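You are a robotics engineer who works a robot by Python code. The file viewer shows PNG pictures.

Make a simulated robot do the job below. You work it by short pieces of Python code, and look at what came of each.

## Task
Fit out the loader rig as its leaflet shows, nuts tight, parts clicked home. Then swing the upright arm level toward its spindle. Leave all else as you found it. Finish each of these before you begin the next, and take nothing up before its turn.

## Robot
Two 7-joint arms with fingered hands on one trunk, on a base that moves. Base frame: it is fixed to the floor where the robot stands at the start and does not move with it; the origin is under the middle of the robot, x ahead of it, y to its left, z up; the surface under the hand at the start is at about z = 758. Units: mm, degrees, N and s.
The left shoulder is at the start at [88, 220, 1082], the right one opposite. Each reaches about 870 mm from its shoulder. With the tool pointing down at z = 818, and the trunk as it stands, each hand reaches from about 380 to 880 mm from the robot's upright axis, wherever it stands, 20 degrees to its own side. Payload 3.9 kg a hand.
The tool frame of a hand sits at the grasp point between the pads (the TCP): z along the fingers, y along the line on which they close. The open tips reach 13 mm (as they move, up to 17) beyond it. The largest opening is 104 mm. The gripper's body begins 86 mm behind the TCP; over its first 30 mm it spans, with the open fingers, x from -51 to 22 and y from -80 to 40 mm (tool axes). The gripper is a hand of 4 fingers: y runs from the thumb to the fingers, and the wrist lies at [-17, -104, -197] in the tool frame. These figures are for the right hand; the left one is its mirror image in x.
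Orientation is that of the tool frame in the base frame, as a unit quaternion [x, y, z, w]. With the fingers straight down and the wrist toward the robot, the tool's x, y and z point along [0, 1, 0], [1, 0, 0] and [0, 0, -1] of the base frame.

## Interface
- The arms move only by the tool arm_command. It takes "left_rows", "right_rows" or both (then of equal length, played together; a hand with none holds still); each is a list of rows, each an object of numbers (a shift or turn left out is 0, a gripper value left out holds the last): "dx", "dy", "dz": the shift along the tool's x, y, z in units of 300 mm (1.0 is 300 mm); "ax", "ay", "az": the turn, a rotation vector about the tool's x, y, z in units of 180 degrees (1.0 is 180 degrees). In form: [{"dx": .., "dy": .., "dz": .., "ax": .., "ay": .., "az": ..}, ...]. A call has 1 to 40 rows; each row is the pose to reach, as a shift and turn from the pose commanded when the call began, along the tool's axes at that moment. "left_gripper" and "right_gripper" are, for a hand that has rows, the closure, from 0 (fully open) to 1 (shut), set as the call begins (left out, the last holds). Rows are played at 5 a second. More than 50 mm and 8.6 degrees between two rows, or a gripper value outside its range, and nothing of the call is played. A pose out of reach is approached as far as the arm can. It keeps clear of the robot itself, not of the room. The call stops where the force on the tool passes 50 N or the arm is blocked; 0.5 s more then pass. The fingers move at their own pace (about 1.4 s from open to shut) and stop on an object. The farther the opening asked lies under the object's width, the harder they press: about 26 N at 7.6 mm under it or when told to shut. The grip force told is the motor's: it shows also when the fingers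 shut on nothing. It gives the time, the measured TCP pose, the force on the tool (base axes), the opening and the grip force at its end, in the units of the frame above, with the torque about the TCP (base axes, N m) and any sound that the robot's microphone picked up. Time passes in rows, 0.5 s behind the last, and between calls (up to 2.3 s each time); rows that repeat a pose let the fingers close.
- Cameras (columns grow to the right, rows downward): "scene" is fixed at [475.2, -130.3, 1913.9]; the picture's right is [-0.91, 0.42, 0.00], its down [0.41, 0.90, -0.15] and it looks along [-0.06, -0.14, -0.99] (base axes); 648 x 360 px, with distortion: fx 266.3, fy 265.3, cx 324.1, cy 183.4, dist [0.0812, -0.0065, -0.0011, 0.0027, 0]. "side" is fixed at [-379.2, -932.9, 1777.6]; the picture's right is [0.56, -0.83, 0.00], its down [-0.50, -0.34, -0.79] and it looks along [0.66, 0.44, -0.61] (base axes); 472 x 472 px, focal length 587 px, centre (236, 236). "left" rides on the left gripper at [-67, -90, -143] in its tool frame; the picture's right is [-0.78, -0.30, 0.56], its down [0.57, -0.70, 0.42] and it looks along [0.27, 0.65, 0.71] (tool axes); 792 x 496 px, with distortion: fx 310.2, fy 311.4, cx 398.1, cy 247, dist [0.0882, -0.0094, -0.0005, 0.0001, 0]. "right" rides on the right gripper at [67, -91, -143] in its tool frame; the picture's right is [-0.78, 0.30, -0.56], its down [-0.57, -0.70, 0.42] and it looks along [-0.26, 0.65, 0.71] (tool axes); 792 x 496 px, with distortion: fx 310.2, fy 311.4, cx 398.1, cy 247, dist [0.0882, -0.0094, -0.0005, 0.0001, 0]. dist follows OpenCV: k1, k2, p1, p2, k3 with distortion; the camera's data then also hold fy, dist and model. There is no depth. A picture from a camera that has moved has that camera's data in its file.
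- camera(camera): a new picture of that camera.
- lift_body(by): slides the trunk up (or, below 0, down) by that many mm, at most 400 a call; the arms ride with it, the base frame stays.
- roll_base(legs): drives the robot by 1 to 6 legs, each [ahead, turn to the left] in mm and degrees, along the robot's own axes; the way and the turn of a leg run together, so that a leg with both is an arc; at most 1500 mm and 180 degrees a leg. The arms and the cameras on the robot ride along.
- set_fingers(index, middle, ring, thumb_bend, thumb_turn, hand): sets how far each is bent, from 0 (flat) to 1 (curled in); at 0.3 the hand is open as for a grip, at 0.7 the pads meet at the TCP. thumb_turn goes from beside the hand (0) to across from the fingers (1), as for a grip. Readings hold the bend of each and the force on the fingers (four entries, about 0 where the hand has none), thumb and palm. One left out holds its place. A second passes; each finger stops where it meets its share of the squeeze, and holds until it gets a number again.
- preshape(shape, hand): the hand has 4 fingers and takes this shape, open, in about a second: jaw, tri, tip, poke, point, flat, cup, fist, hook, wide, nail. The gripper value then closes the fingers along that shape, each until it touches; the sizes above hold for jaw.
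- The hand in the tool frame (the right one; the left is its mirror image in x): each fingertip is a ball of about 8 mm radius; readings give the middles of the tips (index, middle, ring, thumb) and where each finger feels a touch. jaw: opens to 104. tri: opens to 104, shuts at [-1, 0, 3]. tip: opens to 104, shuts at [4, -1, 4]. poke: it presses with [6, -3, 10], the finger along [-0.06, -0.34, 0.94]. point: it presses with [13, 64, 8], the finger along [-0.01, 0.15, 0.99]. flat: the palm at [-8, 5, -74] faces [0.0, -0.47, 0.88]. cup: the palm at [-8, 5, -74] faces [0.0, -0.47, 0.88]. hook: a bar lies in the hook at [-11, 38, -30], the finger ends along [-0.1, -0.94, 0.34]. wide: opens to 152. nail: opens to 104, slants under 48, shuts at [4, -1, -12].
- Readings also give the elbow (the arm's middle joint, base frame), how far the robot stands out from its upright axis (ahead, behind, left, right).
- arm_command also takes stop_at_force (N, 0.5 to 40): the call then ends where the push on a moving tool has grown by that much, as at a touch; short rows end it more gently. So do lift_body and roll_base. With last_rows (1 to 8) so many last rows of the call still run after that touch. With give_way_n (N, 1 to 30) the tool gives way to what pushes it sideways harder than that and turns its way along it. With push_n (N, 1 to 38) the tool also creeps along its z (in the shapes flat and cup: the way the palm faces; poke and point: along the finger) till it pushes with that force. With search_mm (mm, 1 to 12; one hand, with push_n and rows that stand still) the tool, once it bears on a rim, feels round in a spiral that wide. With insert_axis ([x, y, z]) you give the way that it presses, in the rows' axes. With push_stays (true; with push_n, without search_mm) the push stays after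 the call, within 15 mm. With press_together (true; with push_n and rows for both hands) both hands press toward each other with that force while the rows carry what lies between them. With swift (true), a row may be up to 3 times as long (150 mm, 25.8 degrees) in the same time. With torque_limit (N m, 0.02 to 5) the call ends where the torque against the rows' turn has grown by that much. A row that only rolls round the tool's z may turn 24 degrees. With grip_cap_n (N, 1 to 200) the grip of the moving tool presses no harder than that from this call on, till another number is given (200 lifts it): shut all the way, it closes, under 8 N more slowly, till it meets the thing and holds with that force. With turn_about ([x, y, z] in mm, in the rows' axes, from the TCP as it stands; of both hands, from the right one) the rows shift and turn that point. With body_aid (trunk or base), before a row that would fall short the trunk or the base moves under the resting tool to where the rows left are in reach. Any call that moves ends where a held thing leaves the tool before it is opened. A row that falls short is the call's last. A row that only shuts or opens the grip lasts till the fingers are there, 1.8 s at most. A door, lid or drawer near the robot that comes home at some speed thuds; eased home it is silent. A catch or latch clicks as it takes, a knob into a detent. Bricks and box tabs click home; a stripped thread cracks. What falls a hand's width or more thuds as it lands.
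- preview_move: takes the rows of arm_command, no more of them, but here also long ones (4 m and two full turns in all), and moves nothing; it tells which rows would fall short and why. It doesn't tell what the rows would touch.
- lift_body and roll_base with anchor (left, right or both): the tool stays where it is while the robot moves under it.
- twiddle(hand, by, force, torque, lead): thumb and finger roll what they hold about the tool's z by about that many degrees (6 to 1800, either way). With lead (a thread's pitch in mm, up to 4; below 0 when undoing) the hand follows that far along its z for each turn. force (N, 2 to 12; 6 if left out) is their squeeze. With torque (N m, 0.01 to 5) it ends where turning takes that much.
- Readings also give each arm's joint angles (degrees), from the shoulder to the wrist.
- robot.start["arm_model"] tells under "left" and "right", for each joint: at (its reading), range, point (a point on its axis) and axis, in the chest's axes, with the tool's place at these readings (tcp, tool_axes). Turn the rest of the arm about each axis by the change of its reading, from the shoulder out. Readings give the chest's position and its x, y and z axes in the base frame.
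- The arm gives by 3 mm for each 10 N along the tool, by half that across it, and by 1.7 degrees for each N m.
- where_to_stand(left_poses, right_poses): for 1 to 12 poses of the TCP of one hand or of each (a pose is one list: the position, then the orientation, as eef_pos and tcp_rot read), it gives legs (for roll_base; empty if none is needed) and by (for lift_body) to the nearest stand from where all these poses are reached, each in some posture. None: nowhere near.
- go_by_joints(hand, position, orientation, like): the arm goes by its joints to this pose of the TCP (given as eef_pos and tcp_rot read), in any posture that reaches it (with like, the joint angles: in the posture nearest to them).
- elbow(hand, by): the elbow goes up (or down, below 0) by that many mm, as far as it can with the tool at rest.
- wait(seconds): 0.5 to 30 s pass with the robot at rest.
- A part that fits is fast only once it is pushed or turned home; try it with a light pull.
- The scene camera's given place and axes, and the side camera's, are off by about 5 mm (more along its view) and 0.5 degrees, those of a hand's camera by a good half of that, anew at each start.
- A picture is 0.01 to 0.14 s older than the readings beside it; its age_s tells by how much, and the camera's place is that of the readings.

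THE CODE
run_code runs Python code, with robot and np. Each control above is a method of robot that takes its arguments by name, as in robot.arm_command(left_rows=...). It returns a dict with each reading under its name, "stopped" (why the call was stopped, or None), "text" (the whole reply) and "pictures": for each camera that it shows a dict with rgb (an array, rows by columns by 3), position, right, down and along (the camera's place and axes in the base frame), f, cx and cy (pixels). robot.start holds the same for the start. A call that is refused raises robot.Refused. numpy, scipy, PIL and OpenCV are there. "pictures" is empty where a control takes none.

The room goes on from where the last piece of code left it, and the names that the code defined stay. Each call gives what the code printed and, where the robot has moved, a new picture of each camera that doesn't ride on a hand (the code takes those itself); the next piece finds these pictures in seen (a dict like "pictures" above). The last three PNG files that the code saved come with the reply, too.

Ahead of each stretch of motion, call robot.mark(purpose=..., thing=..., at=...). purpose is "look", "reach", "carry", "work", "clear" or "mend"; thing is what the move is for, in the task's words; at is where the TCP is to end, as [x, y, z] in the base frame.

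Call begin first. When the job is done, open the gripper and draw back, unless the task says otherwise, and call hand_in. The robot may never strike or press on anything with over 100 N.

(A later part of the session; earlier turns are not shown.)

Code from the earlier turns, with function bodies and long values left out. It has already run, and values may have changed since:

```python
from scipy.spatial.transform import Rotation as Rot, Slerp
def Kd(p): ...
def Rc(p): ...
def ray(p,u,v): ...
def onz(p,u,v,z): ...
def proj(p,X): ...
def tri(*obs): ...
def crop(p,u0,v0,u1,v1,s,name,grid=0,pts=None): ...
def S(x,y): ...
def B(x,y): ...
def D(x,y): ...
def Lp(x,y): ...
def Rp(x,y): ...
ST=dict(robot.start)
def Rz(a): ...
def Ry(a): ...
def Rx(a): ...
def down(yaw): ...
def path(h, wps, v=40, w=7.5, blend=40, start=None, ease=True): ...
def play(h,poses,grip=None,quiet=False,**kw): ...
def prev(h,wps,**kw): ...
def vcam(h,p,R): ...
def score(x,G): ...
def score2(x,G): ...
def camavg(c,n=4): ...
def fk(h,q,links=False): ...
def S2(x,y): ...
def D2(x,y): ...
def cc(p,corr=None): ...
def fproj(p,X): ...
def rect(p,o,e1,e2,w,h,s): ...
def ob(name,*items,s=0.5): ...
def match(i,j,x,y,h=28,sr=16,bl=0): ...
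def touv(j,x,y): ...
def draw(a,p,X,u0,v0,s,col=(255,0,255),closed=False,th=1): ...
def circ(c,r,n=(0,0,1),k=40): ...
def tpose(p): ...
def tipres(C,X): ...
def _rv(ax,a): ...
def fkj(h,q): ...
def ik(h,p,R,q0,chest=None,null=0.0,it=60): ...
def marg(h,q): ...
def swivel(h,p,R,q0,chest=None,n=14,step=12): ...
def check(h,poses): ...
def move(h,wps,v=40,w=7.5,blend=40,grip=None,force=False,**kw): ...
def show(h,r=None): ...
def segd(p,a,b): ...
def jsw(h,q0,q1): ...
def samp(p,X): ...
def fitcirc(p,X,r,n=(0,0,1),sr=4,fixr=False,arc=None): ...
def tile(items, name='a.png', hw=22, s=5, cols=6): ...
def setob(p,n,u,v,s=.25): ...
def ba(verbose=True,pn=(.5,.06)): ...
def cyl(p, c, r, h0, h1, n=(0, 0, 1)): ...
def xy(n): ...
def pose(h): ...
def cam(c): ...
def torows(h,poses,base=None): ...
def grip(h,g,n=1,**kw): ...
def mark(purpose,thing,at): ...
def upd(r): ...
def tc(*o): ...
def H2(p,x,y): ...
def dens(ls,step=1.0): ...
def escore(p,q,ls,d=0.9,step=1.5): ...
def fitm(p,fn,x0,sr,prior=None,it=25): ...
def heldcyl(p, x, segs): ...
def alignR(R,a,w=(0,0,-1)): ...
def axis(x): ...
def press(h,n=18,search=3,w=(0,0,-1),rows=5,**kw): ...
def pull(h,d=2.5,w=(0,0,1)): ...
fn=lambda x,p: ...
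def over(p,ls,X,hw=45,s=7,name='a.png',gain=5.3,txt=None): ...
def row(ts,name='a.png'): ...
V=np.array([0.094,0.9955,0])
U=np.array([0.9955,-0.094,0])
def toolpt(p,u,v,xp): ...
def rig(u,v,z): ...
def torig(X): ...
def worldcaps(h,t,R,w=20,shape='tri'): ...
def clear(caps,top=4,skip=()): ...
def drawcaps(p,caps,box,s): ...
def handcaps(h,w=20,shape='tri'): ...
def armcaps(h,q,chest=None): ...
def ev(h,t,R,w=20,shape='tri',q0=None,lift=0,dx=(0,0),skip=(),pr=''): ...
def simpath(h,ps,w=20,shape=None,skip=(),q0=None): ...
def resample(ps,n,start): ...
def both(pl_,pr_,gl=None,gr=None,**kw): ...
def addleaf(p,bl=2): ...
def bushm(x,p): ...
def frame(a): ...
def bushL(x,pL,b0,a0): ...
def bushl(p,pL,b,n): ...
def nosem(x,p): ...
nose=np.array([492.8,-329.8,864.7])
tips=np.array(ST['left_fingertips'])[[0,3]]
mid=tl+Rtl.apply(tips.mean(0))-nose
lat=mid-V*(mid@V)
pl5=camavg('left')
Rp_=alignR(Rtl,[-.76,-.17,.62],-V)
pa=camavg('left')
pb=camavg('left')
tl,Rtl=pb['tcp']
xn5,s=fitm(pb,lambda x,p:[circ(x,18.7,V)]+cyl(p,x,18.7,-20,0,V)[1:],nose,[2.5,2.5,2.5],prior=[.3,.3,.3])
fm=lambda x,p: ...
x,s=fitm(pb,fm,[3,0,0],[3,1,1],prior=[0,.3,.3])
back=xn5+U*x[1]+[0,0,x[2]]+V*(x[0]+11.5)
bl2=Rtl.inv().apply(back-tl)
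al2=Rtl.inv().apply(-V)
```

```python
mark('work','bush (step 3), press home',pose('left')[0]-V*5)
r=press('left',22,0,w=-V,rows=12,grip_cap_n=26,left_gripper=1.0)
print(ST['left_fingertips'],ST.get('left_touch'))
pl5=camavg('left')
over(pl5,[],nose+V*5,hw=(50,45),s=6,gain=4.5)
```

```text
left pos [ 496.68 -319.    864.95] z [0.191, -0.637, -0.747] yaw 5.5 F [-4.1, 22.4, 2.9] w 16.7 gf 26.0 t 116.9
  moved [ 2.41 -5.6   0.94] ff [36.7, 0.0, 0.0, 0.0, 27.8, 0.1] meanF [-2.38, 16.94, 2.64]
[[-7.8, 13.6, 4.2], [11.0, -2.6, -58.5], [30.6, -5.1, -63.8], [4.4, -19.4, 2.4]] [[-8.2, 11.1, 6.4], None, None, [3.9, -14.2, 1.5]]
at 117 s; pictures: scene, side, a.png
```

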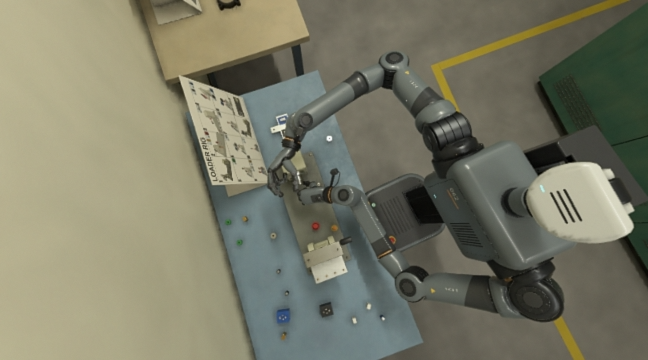

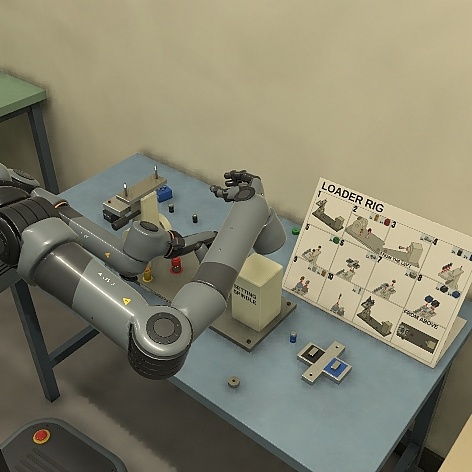

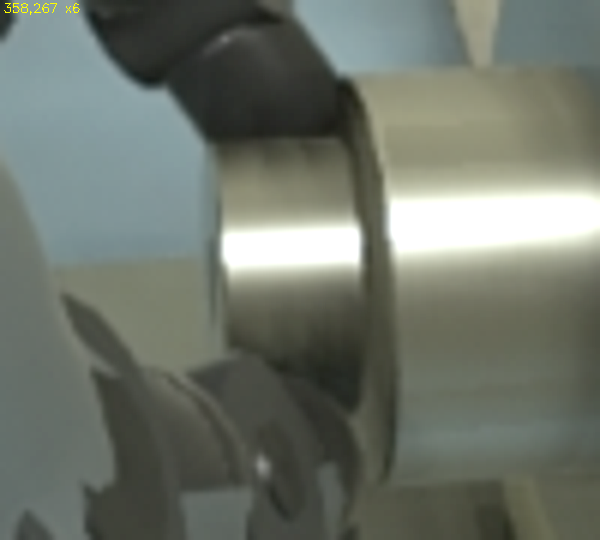

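```python
tl,Rtl=pose('left')
mark('work','bush (step 3), press home with one finger',nose+V*22)
play('left',[(tl+V*6,Rtl)]*2,grip=0.62,quiet=True)
Rp_=alignR(Rtl,[-.66,-.2,.72],-V); ball=np.array([-6.5,-.3,2.5])
move('left',[(tl+V*20,Rtl),(nose+V*36-Rp_.apply(ball),Rp_)],v=15,blend=8)
r=upd(robot.preshape(shape='poke',hand='left')); print(ST['left_fingertips'],clear(armcaps('left',ST['left_joint angles'])))
ball=np.array(ST['left_fingertips'][0])
move('left',[(nose+V*24-U*1.5+[0,0,1]-Rp_.apply(ball),Rp_)],v=12)
pl5=camavg('left')
over(pl5,[],nose+V*12,hw=(60,45),s=5,gain=4.5)
```

```text
left pos [ 496.43 -287.38  861.45] z [0.175, -0.741, -0.648] yaw 6.3 F [0.6, -0.7, 0.6] w 42.3 gf 0.0 t 119.3
  q [49.0, 6.0, -85.0, 79.0, -19.0, -49.0, 142.0]
[[-7.4, 6.2, 4.4], [11.5, -3.9, -40.9], [30.2, -7.5, -47.6], [-10.4, -0.2, -36.2]] [('fore', 'handle', 38), ('wrist', 'handle', 62), ('wrist', 'top', 79), ('wrist', 'ears', 83)]
left pos [ 487.51 -298.11  861.74] z [0.173, -0.745, -0.644] yaw 6.3 F [0.2, 0.0, -0.8] w 0.0 gf 0.0 t 121.8
  q [48.0, 4.0, -86.0, 78.0, -20.0, -50.0, 142.0]
at 122 s; pictures: scene, side, a.png
```

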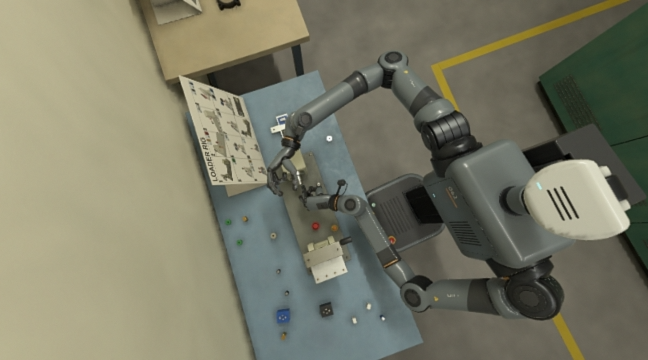

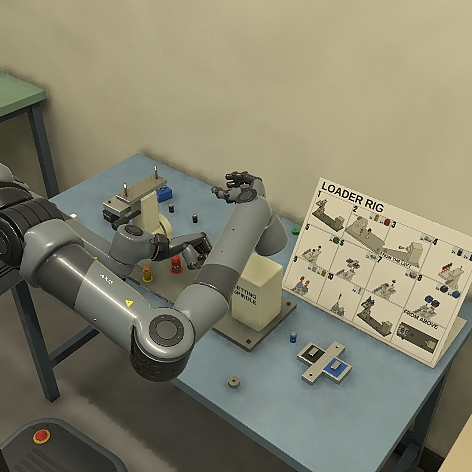

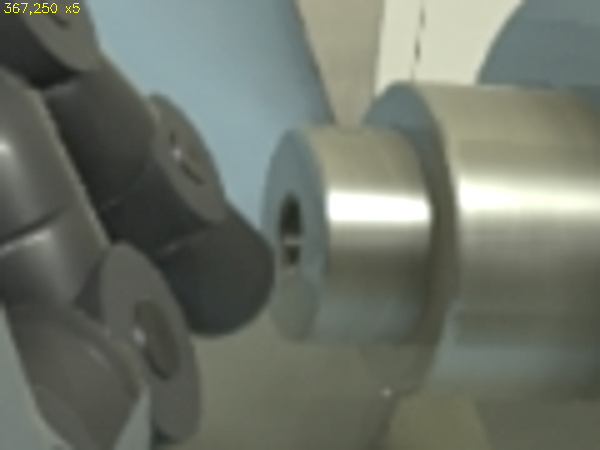

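```python
r=press('left',28,0,w=-V,rows=15)
print(ST['left_fingertips'],ST.get('left_touch'))
pl5=camavg('left')
over(pl5,[],nose+V*12,hw=(60,45),s=5,gain=4.5)
```

```text
left pos [ 489.12 -306.01  861.52] z [0.188, -0.739, -0.647] yaw 7.3 F [-1.5, 31.2, 0.8] w 0.0 gf 0.1 t 125.2
  moved [ 1.6  -7.9  -0.22] ff [31.3, 0.0, 0.1, 0.0, 0.0, 0.0] meanF [0.18, 23.83, 0.82]
[[-6.6, -2.2, 2.9], [11.3, -2.7, -44.9], [29.6, -7.0, -54.0], [-5.3, -4.6, -40.2]] [[-9.5, -1.5, 6.4], None, None, None]
at 125 s; pictures: scene, side, a.png
```

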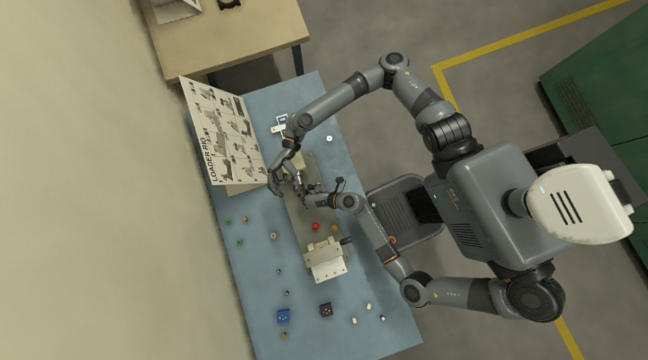

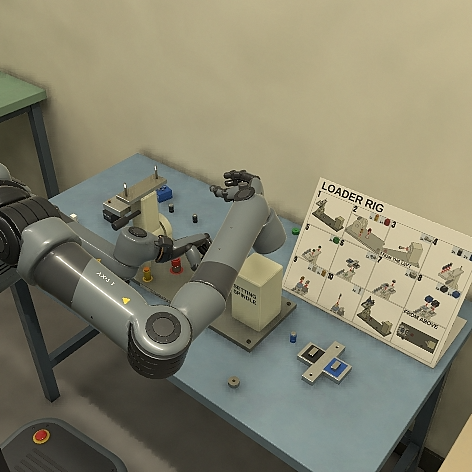

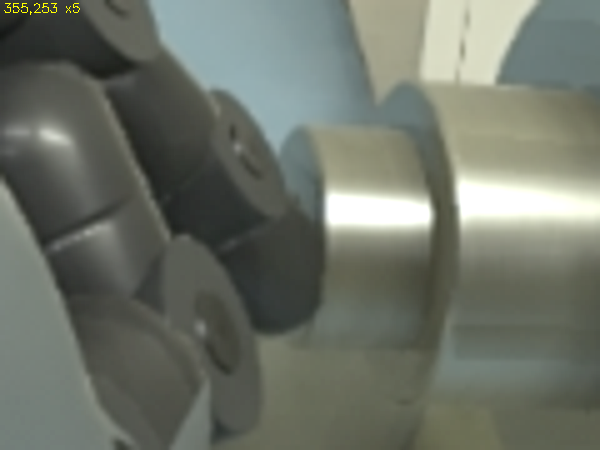

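```python
tl,Rtl=pose('left')
play('left',[(tl+V*10,Rtl),(tl+V*20,Rtl)])
pg=camavg('left',8)
res=[]
xn5,s=fitm(pg,lambda x,p:[circ(x[:3],x[3],V)]+cyl(p,x[:3],x[3],-20,0,V)[1:],[*nose,18.7],[3,3,.5,.7],it=40); print(xn5,s)
fm=lambda x,p:cyl(p,xn5[:3]+U*x[2]+[0,0,x[3]],x[4],x[0],x[1],V)+[circ(xn5[:3]+V*x[1]+U*x[2]+[0,0,x[3]],4.3,V)]
x,s=fitm(pg,fm,[1,12.5,0,-.3,13.2],[3,3,1,.5,.5],it=40); print(x,s)
row([over(pg,ls,nose+V*3,hw=(38,38),s=9,gain=5,name=None) for ls in([],fm(x,pg)+[circ(xn5[:3],xn5[3],V)])])
```

```text
left pos [ 485.88 -304.17  862.32] z [0.171, -0.746, -0.644] yaw 6.1 F [0.0, 1.5, -0.7] w 0.0 gf 0.0 t 126.3
[ 493.26 -331.47  864.27   18.12] 8.425483566315714
[-2.53 13.24 -0.93 -0.25 12.89] 9.30659001562367
at 126 s; pictures: scene, side, a.png
```

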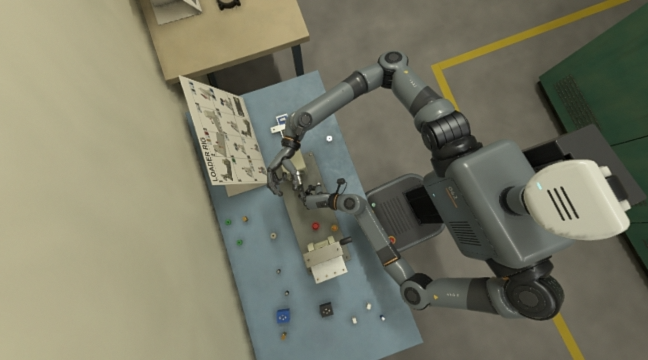

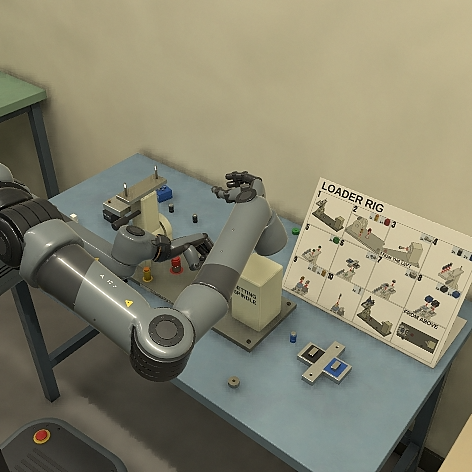

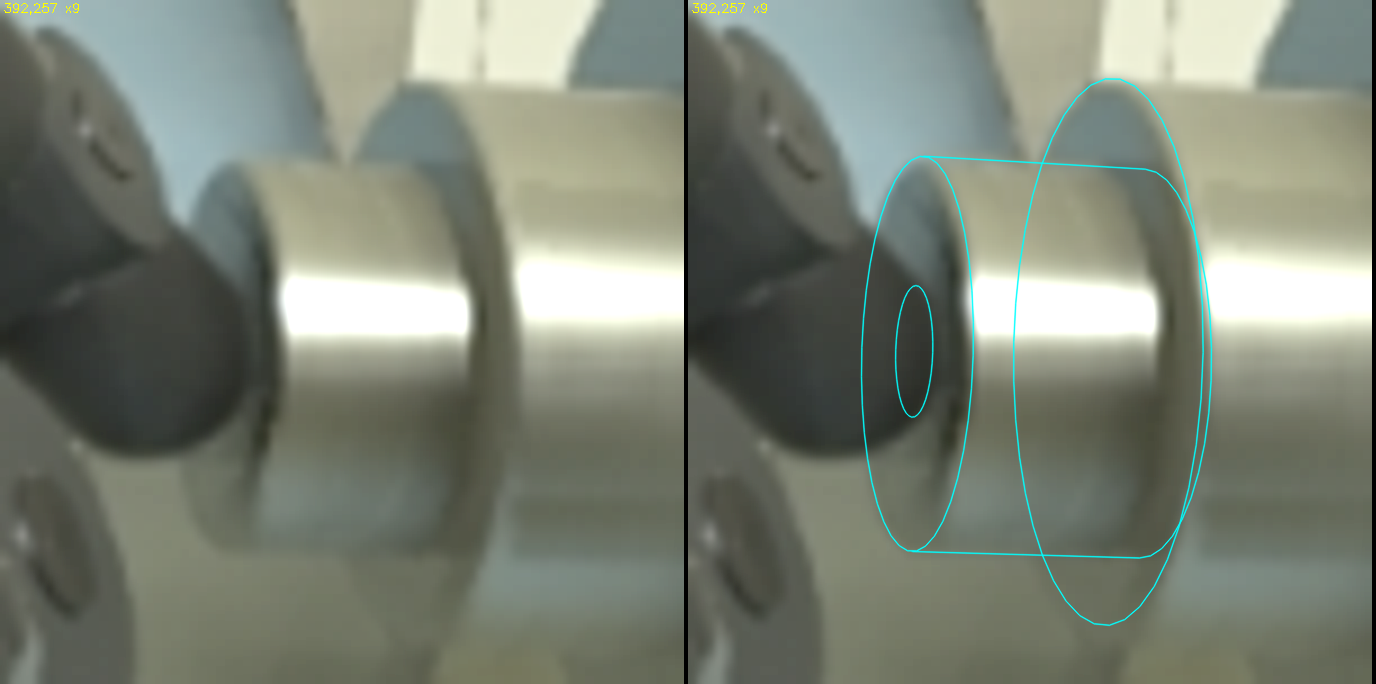

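```python
mark('mend','bush (step 3), draw clear and press home again',nose+V*10)
at=np.array([-.76,-.2,.62]); tl,Rtl=pose('left'); Rg=alignR(Rtl,at,-V); mid=np.array([-3.7,-.7,3.3])
move('left',[(nose+V*30-Rg.apply(mid),Rg)],v=15)
r=upd(robot.preshape(shape='tip',hand='left'))
move('left',[(nose+V*19-Rg.apply(mid),Rg)],v=12,grip=0.6)
def fitbush(p):
    xn5,s=fitm(p,lambda x,p:[circ(x,18.5,V)]+cyl(p,x,18.5,-20,0,V)[1:],nose,[4,4,.6],it=30)
    x,s=fitm(p,lambda x,p:cyl(p,xn5+U*x[1]+[0,0,-.3],13.1,x[0],x[0]+12,V),[2,0],[2.5,1]); return xn5,x
pa=camavg('left'); xn5,x=fitbush(pa); print(xn5,x)
back=xn5+U*x[1]+[0,0,-.3]+V*(x[0]+12)
tg=back-V*3.6-Rg.apply(mid)
move('left',[(tg,Rg)],v=10,grip=0.62)
pa=camavg('left'); xn5,x=fitbush(pa); back=xn5+U*x[1]+[0,0,-.3]+V*(x[0]+12); tl,Rtl=pa['tcp']
print(xn5,x,'mid rel back',(tl+Rtl.apply(mid)-back)@np.array([U,V,[0,0,1]]).T,pa['tips'][[0,3]])
over(pa,cyl(pa,back,13.1,-12,0,V)+[circ(xn5,18.5,V)],nose+V*8,hw=(55,55),s=5,gain=4.5)
```

```text
left pos [ 496.2  -295.02  864.37] z [0.199, -0.644, -0.739] yaw 6.4 F [0.1, 0.2, 0.3] w 0.0 gf 0.0 t 127.2
  q [51.0, 2.0, -85.0, 79.0, -12.0, -57.0, 133.0]
left pos [ 494.08 -304.88  865.52] z [0.201, -0.637, -0.744] yaw 6.3 F [0.2, -0.5, 0.0] w 68.8 gf 0.1 t 131.2
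  q [52.0, 0.0, -85.0, 76.0, -12.0, -58.0, 132.0]
[ 491.14 -329.18  864.94] [ 0.87 -0.21]
left pos [ 490.88 -316.26  864.33] z [0.197, -0.645, -0.739] yaw 6.4 F [0.1, 0.8, 0.6] w 38.4 gf 0.0 t 132.8
  q [52.0, -2.0, -85.0, 74.0, -12.0, -57.0, 133.0]
[ 489.75 -330.49  865.32] [ 1.43 -0.13] mid rel back [ 0.26 -4.14 -0.82] [[ -9.   26.3   3.7]
 [ -0.4 -28.6   3.1]]
at 133 s; pictures: scene, side, a.png
```

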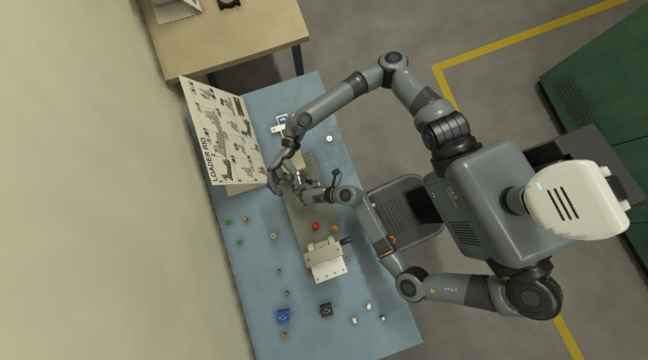

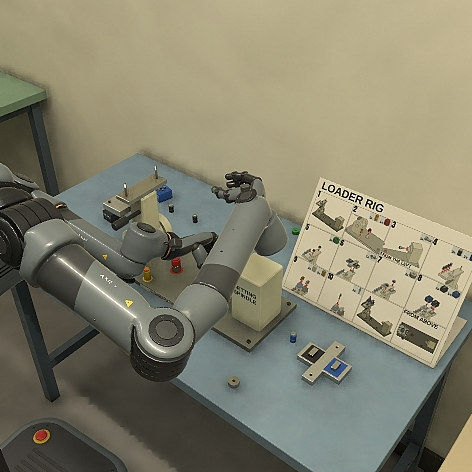

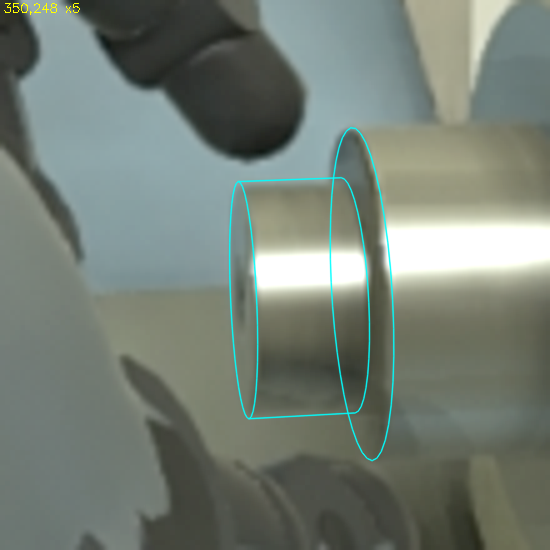

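```python
grip('left',1.0,n=2,grip_cap_n=24); print(ST.get('left_touch'))
pa=camavg('left'); tl,Rtl=pa['tcp']; tA=tl.copy()
r=play('left',[(tl+V*d,Rtl) for d in(1,2,3,4,7,12,17,22,27,32,35)],stop_at_force=5)
pb=camavg('left')
row([over(p,[],nose+V*k,hw=(hw,45),s=4,gain=4.5,name=None) for p,k,hw in((pa,5,45),(pb,22,75))])
```

```text
left pos [ 491.85 -315.64  865.11] z [0.199, -0.644, -0.739] yaw 6.6 F [2.8, -0.5, 0.8] w 18.3 gf 24.5 t 134.7
  tips [[-7.3, 16.6, 4.0], [11.2, -3.0, -53.8], [29.4, -6.9, -60.9], [1.7, -17.1, 2.0]] ff [22.9, 0.1, 0.0, 0.1, 20.4, 0.0]
[[-7.0, 12.0, 3.5], None, None, [-0.1, -11.4, 1.9]]
left pos [ 495.07 -280.12  864.18] z [0.198, -0.642, -0.741] yaw 6.5 F [0.1, 0.4, -0.5] w 21.6 gf 10.7 t 137.3
at 137 s; pictures: scene, side, a.png
```

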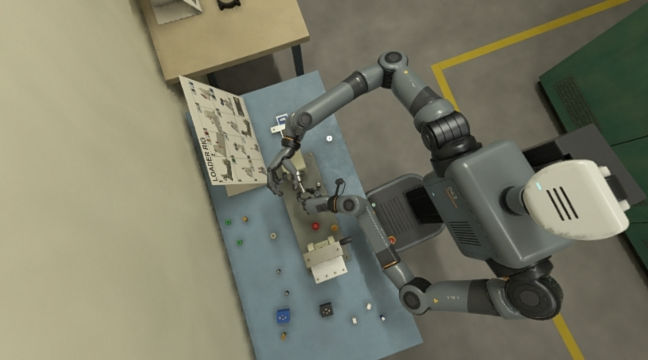

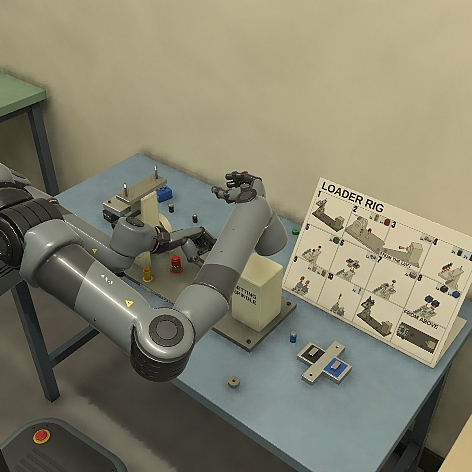

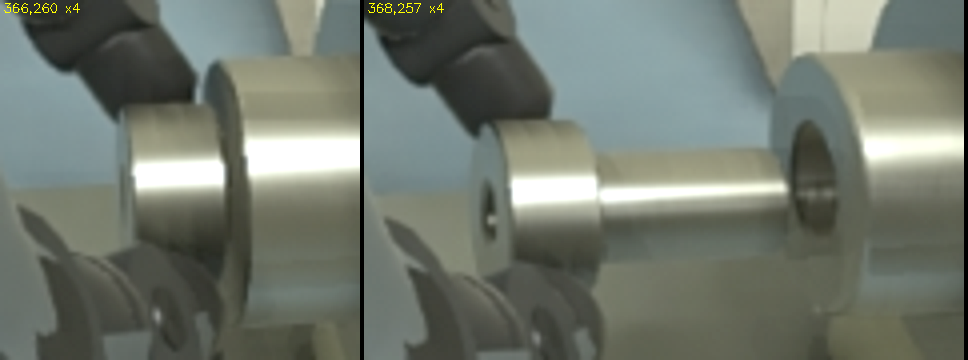

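```python
print(ST['left_fingertips'],ST.get('left_touch'),ST['left_finger forces'])
tl,Rtl=pb['tcp']; al2=Rtl.inv().apply(-V); bl2=np.array([-3.0,-.3,3.0])-al2*4
def bushl2(p,b,n):
    tl,Rtl=p['tcp']; c=tl+Rtl.apply(b); n=Rtl.apply(n)
    return cyl(p,c,13.1,0,12,n)+cyl(p,c,8,14,41.5,n)[1:]+[circ(c,4.3,n)]
x,s=fitm(pb,lambda x,p:bushl2(p,*bushL(x,p,bl2,al2)),[0,0,0,10,0],[3,2,3,20,10],prior=[0,.7,0,0,0],it=60); print(x,s)
bl3,al3=bushL(x,pb,bl2,al2); print(bl3,al3,Rtl.apply(al3))
xn6,s=fitm(pb,lambda x,p:[circ(x,18.5,V),circ(x,8.6,V)]+cyl(p,x,18.5,-20,0,V)[1:],nose,[4,4,.5],it=30); print(xn6)
print('tip rel nose',(tl+Rtl.apply(bl3+41.5*al3)-xn6)@np.array([U,V,[0,0,1]]).T)
over(pb,bushl2(pb,bl3,al3)+[circ(xn6,18.5,V),circ(xn6,8.6,V)],nose+V*22,hw=(75,45),s=7,gain=4.5)
```

```text
[[-7.3, 16.6, 4.0], [10.5, -1.6, -57.8], [29.7, -4.1, -65.7], [-0.3, -19.6, 1.3]] [[-6.4, 11.6, 3.3], None, None, [-2.2, -13.6, 2.8]] [10.2, 0.0, 0.1, 0.1, 10.5, 0.0]
[ 1.23 -0.03 -1.36  5.18  3.09] 10.306659227019717
[-1.   -1.37  0.68] [-0.7  -0.15  0.69] [-0.03 -1.   -0.08]
[ 493.13 -330.1   864.24]
tip rel nose [-1.03  7.2  -3.45]
at 137 s; pictures: a.png
```

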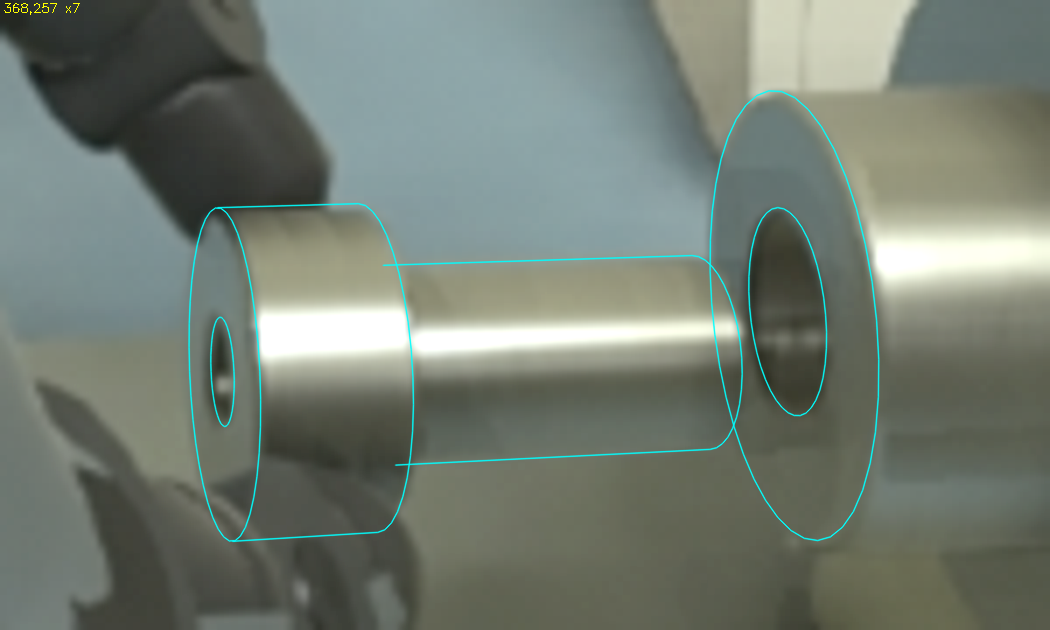

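```python
Ri=alignR(Rtl,al3,-V); f=lambda d:(xn6+V*d-Ri.apply(bl3+al3*41.5),Ri)
mark('mend','bush (step 3), press home again',f(-29)[0])
r=play('left',[f(d) for d in(7,6,3,1,-1,-3,-7,-12,-17,-22,-25,-27)],stop_at_force=4)
print(ST['left_fingertips'],ST['left_finger forces'])
pb=camavg('left')
over(pb,[],nose+V*15,hw=(70,45),s=5,gain=4.5)
```

```text
left pos [ 499.45 -287.84  864.98] z [0.15, -0.708, -0.69] yaw 3.4 F [-0.1, 0.3, -0.7] w 18.2 gf 20.1 t 139.3
  > stopped in row 7 (left hand): the force on the tool changed by as much as was asked; the commanded pose now lies on the row's line, as far along as the tool got
[[-7.3, 16.6, 4.0], [10.5, -2.0, -56.8], [29.7, -4.1, -65.7], [2.2, -18.6, 2.5]] [19.3, 0.1, 0.0, 0.1, 19.3, 0.0]
at 139 s; pictures: scene, side, a.png
```

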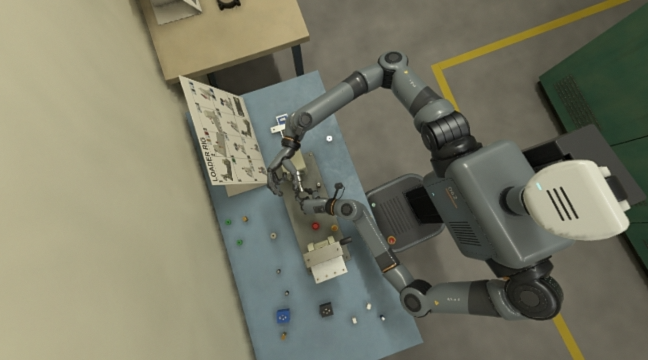

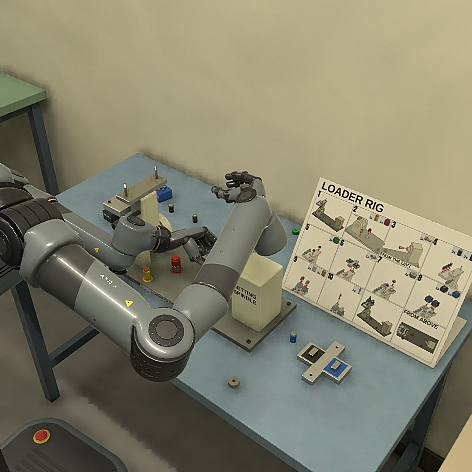

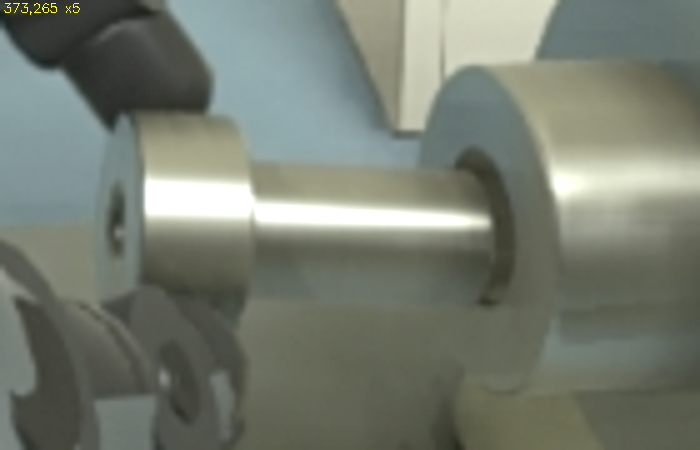

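```python
tl,Rtl=pb['tcp']
x,s=fitm(pb,lambda x,p:bushl2(p,*bushL(x,p,bl3,al3)),[0,0,0,0,0],[2,1.5,2.5,10,10],prior=[0,.7,0,0,0],it=60); print(x,s)
bl4,al4=bushL(x,pb,bl3,al3); print(bl4,al4,Rtl.apply(al4))
xn6,s=fitm(pb,lambda x,p:[circ(x,18.5,V),circ(x,8.7,V)]+cyl(p,x,18.5,-20,0,V)[1:],nose,[4,4,.5],it=30); print(xn6)
print('tip rel nose',(tl+Rtl.apply(bl4+41.5*al4)-xn6)@np.array([U,V,[0,0,1]]).T)
over(pb,bushl2(pb,bl4,al4)+[circ(xn6,18.5,V),circ(xn6,8.7,V)],nose+V*17,hw=(65,42),s=8,gain=4.5)
```

```text
[-1.97  0.1  -0.23  2.33 -4.48] 10.437450511277572
[ 0.26 -0.88 -0.73] [-0.66 -0.23  0.71] [-0.16 -0.99 -0.06]
[ 492.01 -330.02  865.26]
tip rel nose [-0.43  1.92 -2.43]
at 139 s; pictures: a.png
```

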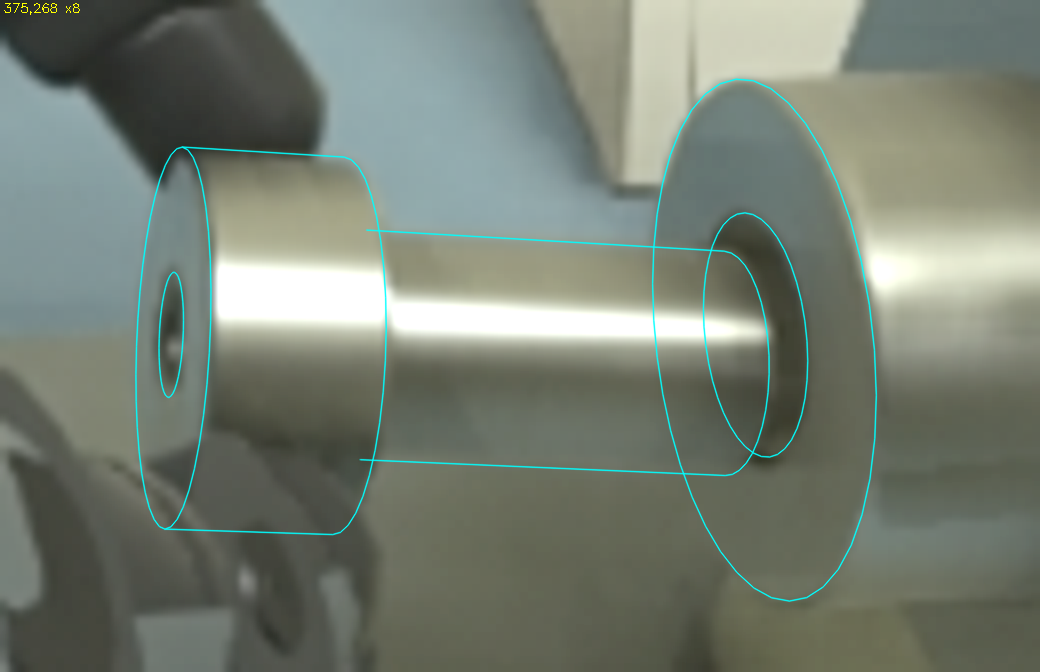

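```python
Ri=alignR(Rtl,al4,-V); f=lambda d:(xn6+V*d-Ri.apply(bl4+al4*41.5),Ri)
r=play('left',[f(d) for d in(3.5,3.5,2,0,-2,-4,-7,-12,-17,-22,-25,-27)],stop_at_force=4)
print(ST['left_fingertips'],ST['left_finger forces'])
pb=camavg('left')
over(pb,[],nose+V*15,hw=(70,45),s=5,gain=4.5)
```

```text
left pos [ 496.35 -288.96  864.76] z [0.19, -0.736, -0.65] yaw 7.6 F [-0.4, 1.0, -0.3] w 18.3 gf 19.6 t 141.0
  > stopped in row 6 (left hand): the force on the tool changed by as much as was asked; the commanded pose now lies on the row's line, as far along as the tool got
[[-7.3, 16.6, 4.0], [10.5, -2.0, -56.8], [30.1, -4.6, -63.0], [2.2, -18.6, 2.5]] [18.3, 0.0, 0.1, 0.0, 18.7, 0.0]
at 141 s; pictures: scene, side, a.png
```

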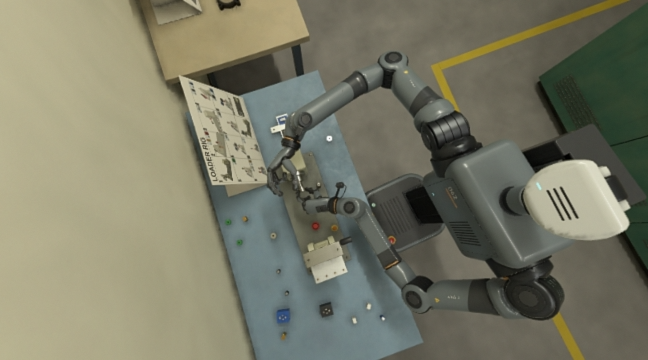

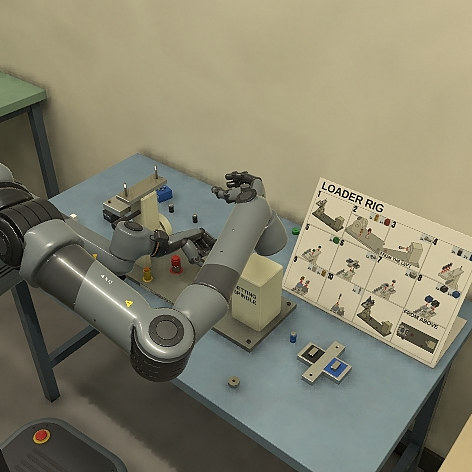

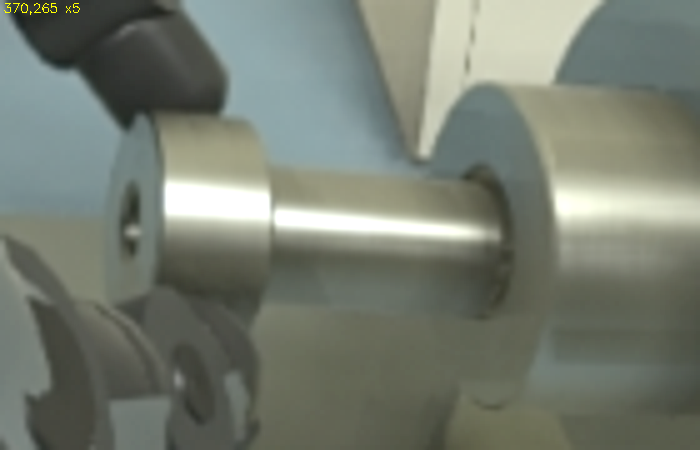

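```python
tl,Rtl=pb['tcp']; Z=np.array([0,0,1.])
xn6,s=fitm(pb,lambda x,p:[circ(x,18.5,V),circ(x,8.7,V)]+cyl(p,x,18.5,-20,0,V)[1:],nose,[4,4,.5],it=30); print(xn6)
pin=tl+Rtl.apply(pb['tips'][[0,3]].mean(0))
def bm(x):
    tip=xn6+U*x[0]+Z*x[1]+V*.4; ctr=pin+U*x[2]+Z*x[3]; n=(tip-ctr)/np.linalg.norm(tip-ctr)
    return Rtl.inv().apply(tip-n*x[4]-tl),Rtl.inv().apply(n)
x,s=fitm(pb,lambda x,p:bushl2(p,*bm(x)),[0,-2,0,0,42],[4,5,2,2,1.2],prior=[0,0,.3,.3,.3],it=60); print(x,s)
bl5,al5=bm(x); print(Rtl.apply(al5)); Lb=x[4]
over(pb,bushl2(pb,bl5,al5)+[circ(xn6,18.5,V),circ(xn6,8.7,V)],nose+V*17,hw=(65,42),s=8,gain=4.5)
```

```text
[ 492.31 -330.79  864.53]
[-0.41 -1.88 -0.92  0.21 42.37] 10.297489749249781
[-0.08 -1.   -0.05]
at 141 s; pictures: a.png
```

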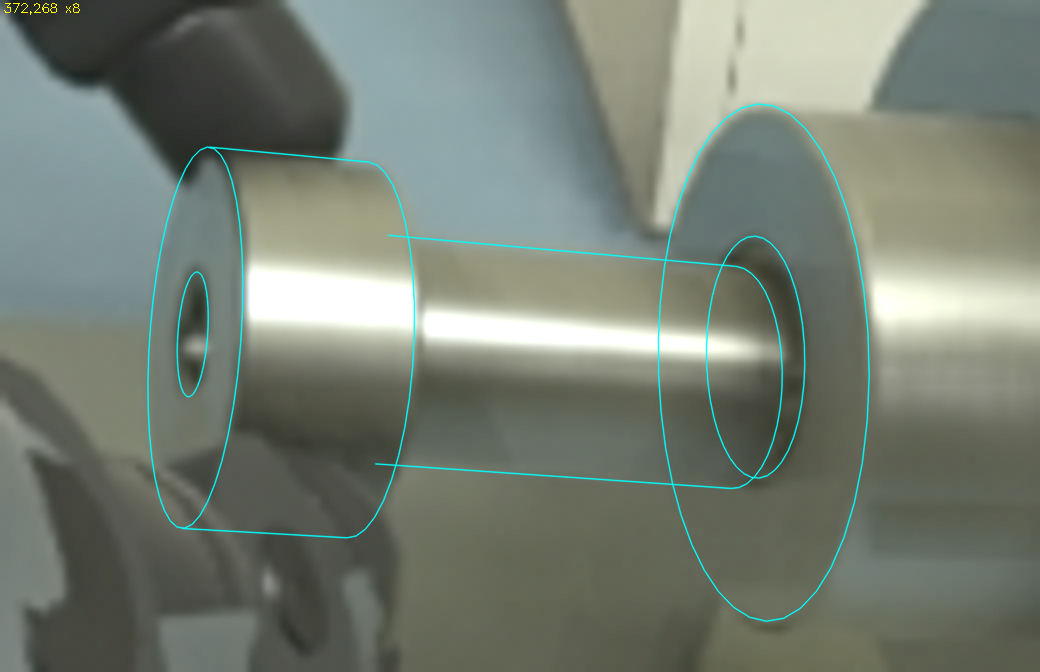

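```python
tl,Rtl=pose('left'); sh=U*.4+Z*2.0
r=play('left',[(tl+V*1.5+sh*.3,Rtl)]+[(tl+sh+V*d-Z*min(2,max(0,-d-4)*.15),Rtl) for d in(1.5,1,-1,-3,-5,-8,-13,-18,-22,-25,-27)],stop_at_force=4)
print(ST['left_fingertips'],ST['left_finger forces'])
pb=camavg('left')
over(pb,[],nose+V*15,hw=(70,45),s=5,gain=4.5)
```

```text
left pos [ 497.5  -289.08  867.94] z [0.191, -0.737, -0.649] yaw 7.7 F [-0.1, 1.0, -1.0] w 19.5 gf 19.5 t 142.8
  > stopped in row 6 (left hand): the force on the tool changed by as much as was asked; the commanded pose now lies on the row's line, as far along as the tool got
[[-7.3, 16.6, 4.0], [10.5, -2.0, -56.8], [30.1, -4.6, -63.0], [1.1, -19.4, 1.8]] [17.0, 0.0, 0.1, 0.1, 17.3, 0.0]
at 143 s; pictures: scene, side, a.png
```

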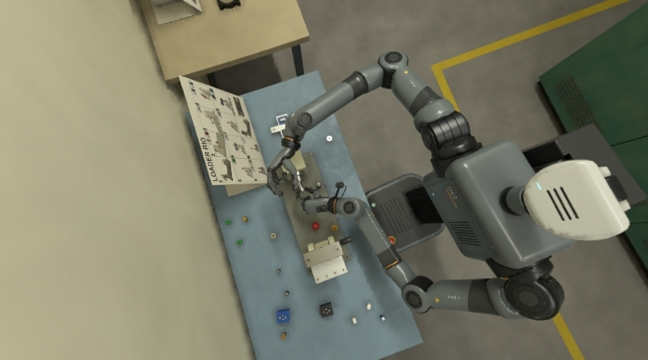

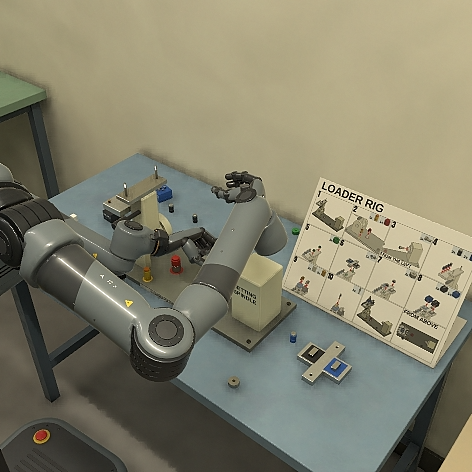

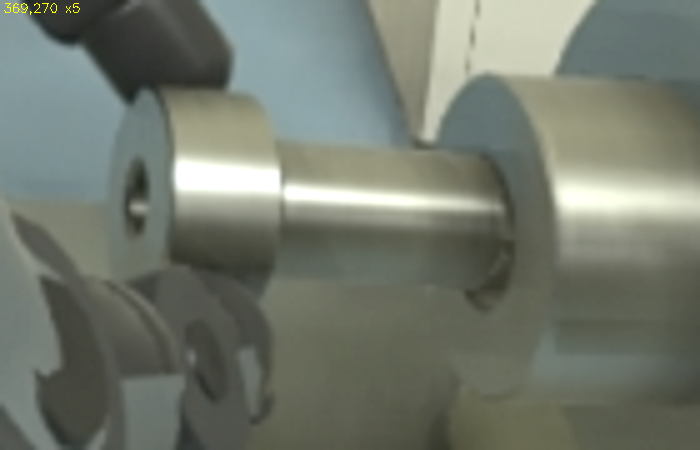

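```python
def tipfit(p):
    global tl,Rtl,xn6,pin
    tl,Rtl=p['tcp']
    xn6,s=fitm(p,lambda x,p:[circ(x,18.5,V),circ(x,8.7,V)]+cyl(p,x,18.5,-20,0,V)[1:],nose,[4,4,.3],it=30)
    pin=tl+Rtl.apply(p['tips'][[0,3]].mean(0))
    x,s=fitm(p,lambda x,p:bushl2(p,*bm(x)),[0,0,0,0,42.3],[4,5,2,2,1.2],prior=[0,0,.3,.3,.3],it=60); print(x,s,Rtl.apply(bm(x)[1])); return x
x=tipfit(pb); a=over(pb,bushl2(pb,*bm(x))+[circ(xn6,18.5,V),circ(xn6,8.7,V)],nose+V*17,hw=(65,42),s=5,gain=4.5,name=None)
sh=-(U*x[0]+Z*x[1])*.9; print(sh); assert np.linalg.norm(sh)<3
r=play('left',[(tl+V*1.5+sh*.5,Rtl)]+[(tl+sh+V*d-Z*min(2.5,max(0,-d-4)*.2),Rtl) for d in(1.5,1,-1,-3,-5,-8,-13,-18,-22,-25,-27)],stop_at_force=4)
pb=camavg('left')
row([a,over(pb,[],nose+V*15,hw=(65,42),s=5,gain=4.5,name=None)])
```

```text
[ 1.87 -0.79  0.53 -1.16 42.43] 10.768073531751593 [-0.05 -1.   -0.08]
[-1.67  0.16  0.71]
left pos [ 492.34 -314.84  864.91] z [0.191, -0.736, -0.65] yaw 7.7 F [1.6, 0.5, -1.2] w 18.4 gf 23.7 t 145.5
at 146 s; pictures: scene, side, a.png
```

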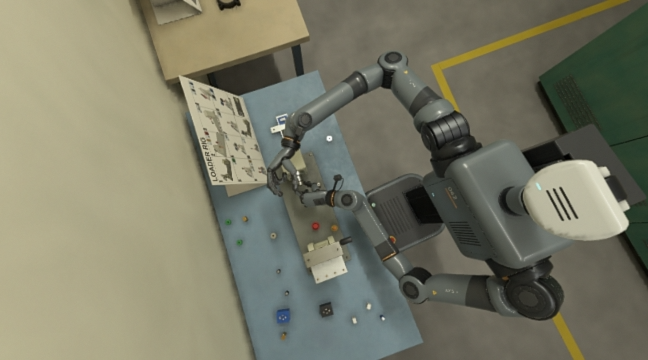

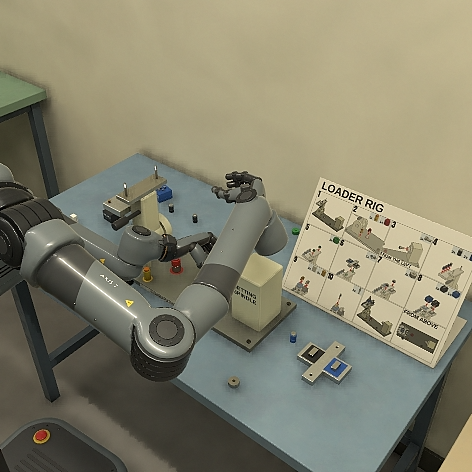

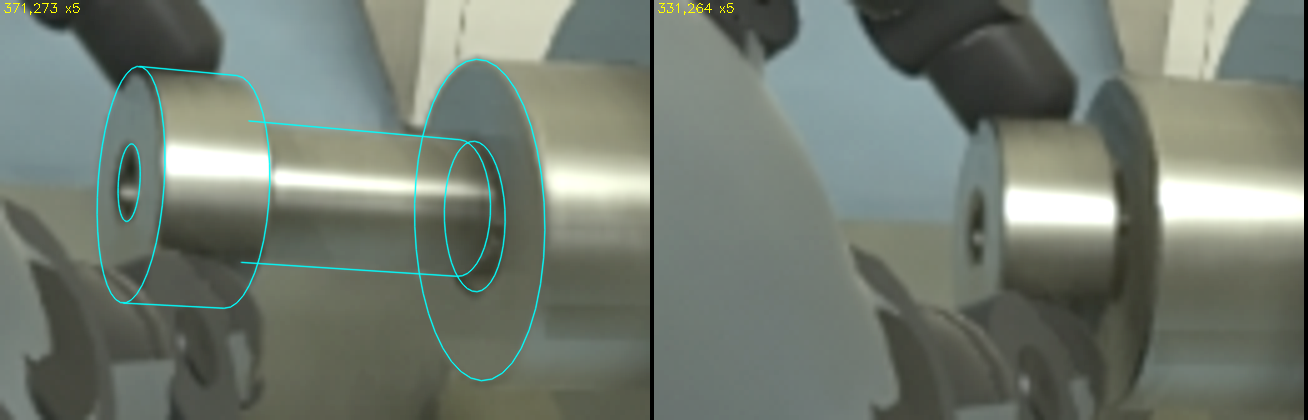

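```python
mark('work','bush (step 3), press home',pose('left')[0]-V*4)
r=press('left',16,0,w=-V,rows=10)
print(ST['left_fingertips'],ST.get('left_touch'))
pb=camavg('left'); print(fitbush(pb))
over(pb,[],nose+V*5,hw=(50,45),s=6,gain=4.5)
```

```text
left pos [ 495.62 -319.36  865.66] z [0.199, -0.733, -0.651] yaw 8.2 F [0.9, 17.0, 1.0] w 17.6 gf 23.6 t 147.8
  moved [ 3.28 -4.53  0.75] ff [26.2, 0.1, 0.1, 0.0, 28.1, 0.0] meanF [0.52, 12.83, 0.09]
[[-7.7, 15.1, 4.0], [10.5, -2.0, -56.8], [30.1, -4.6, -63.0], [2.7, -17.9, 2.2]] [[-7.1, 12.1, 5.0], None, None, [1.8, -13.6, 3.0]]
(array([ 493.57, -330.44,  865.29]), array([1.18, 0.52]))
at 148 s; pictures: scene, side, a.png
```

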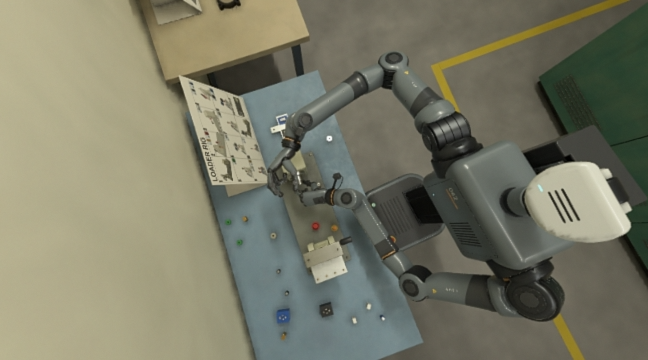

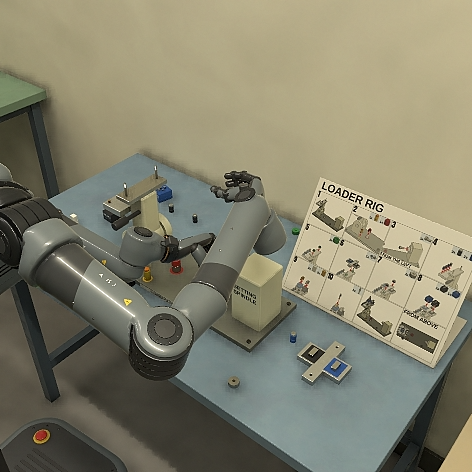

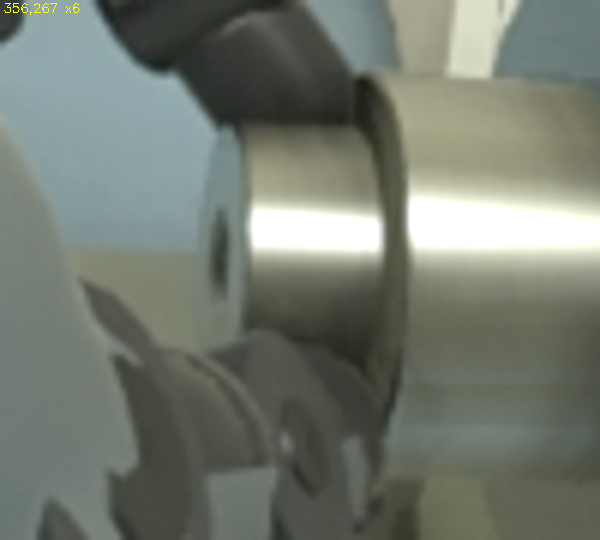

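```python
tl,Rtl=pose('left'); c=nose+V*8; c=tl+Rtl.apply(np.array(ST['left_fingertips'])[[0,3]].mean(0))
ps=[(c+Rot.from_rotvec(-V*np.radians(a)).apply(tl-c)+V*2.5,Rot.from_rotvec(-V*np.radians(a))*Rtl) for a in(4,10,17,24,31,38,42)]
simpath('left',ps,18,skip=('tip0','tip3','nose')); assert check('left',ps)
mark('work','bush (step 3), try a turn',ps[-1][0])
r=play('left',ps,torque_limit=0.5); print(ST['left_moment'],ST['left_joint angles'])
pb=camavg('left'); print(fitbush(pb))
tl,Rtl=pose('left'); F0=np.array(ST['left_force'])@V; print(F0)
f=pull('left',3+F0*.45,w=V)
pc=camavg('left'); print(fitbush(pc))
row([over(p,[],nose+V*5,hw=(50,45),s=5,gain=4.5,name=None) for p in(pb,pc)])
```

```text
sim left 7 rows [(6, 'wrist', 'table', 6), (11, 'fore', 'table', 6), (28, 'th', 'shaft', 4)] margin 0 [40, -10, -82, 42, -89, -55, 172]
PREVIEW left hand would fall short: row 7 (row 7: joint 7 at its end (1 is at the shoulder); short by 0.0 mm and 4.0 degrees; the last pose is in reach with the trunk moved by -50.0 mm; with body_aid the robot looks for a place from which the rows are in reach)
Traceback (most recent call last):
  File "code71", line 4, in <module>
    simpath('left',ps,18,skip=('tip0','tip3','nose')); assert check('left',ps)
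                                                              ~~~~~^^^^^^^^^^^
AssertionError
at 148 s; pictures: scene, side
```

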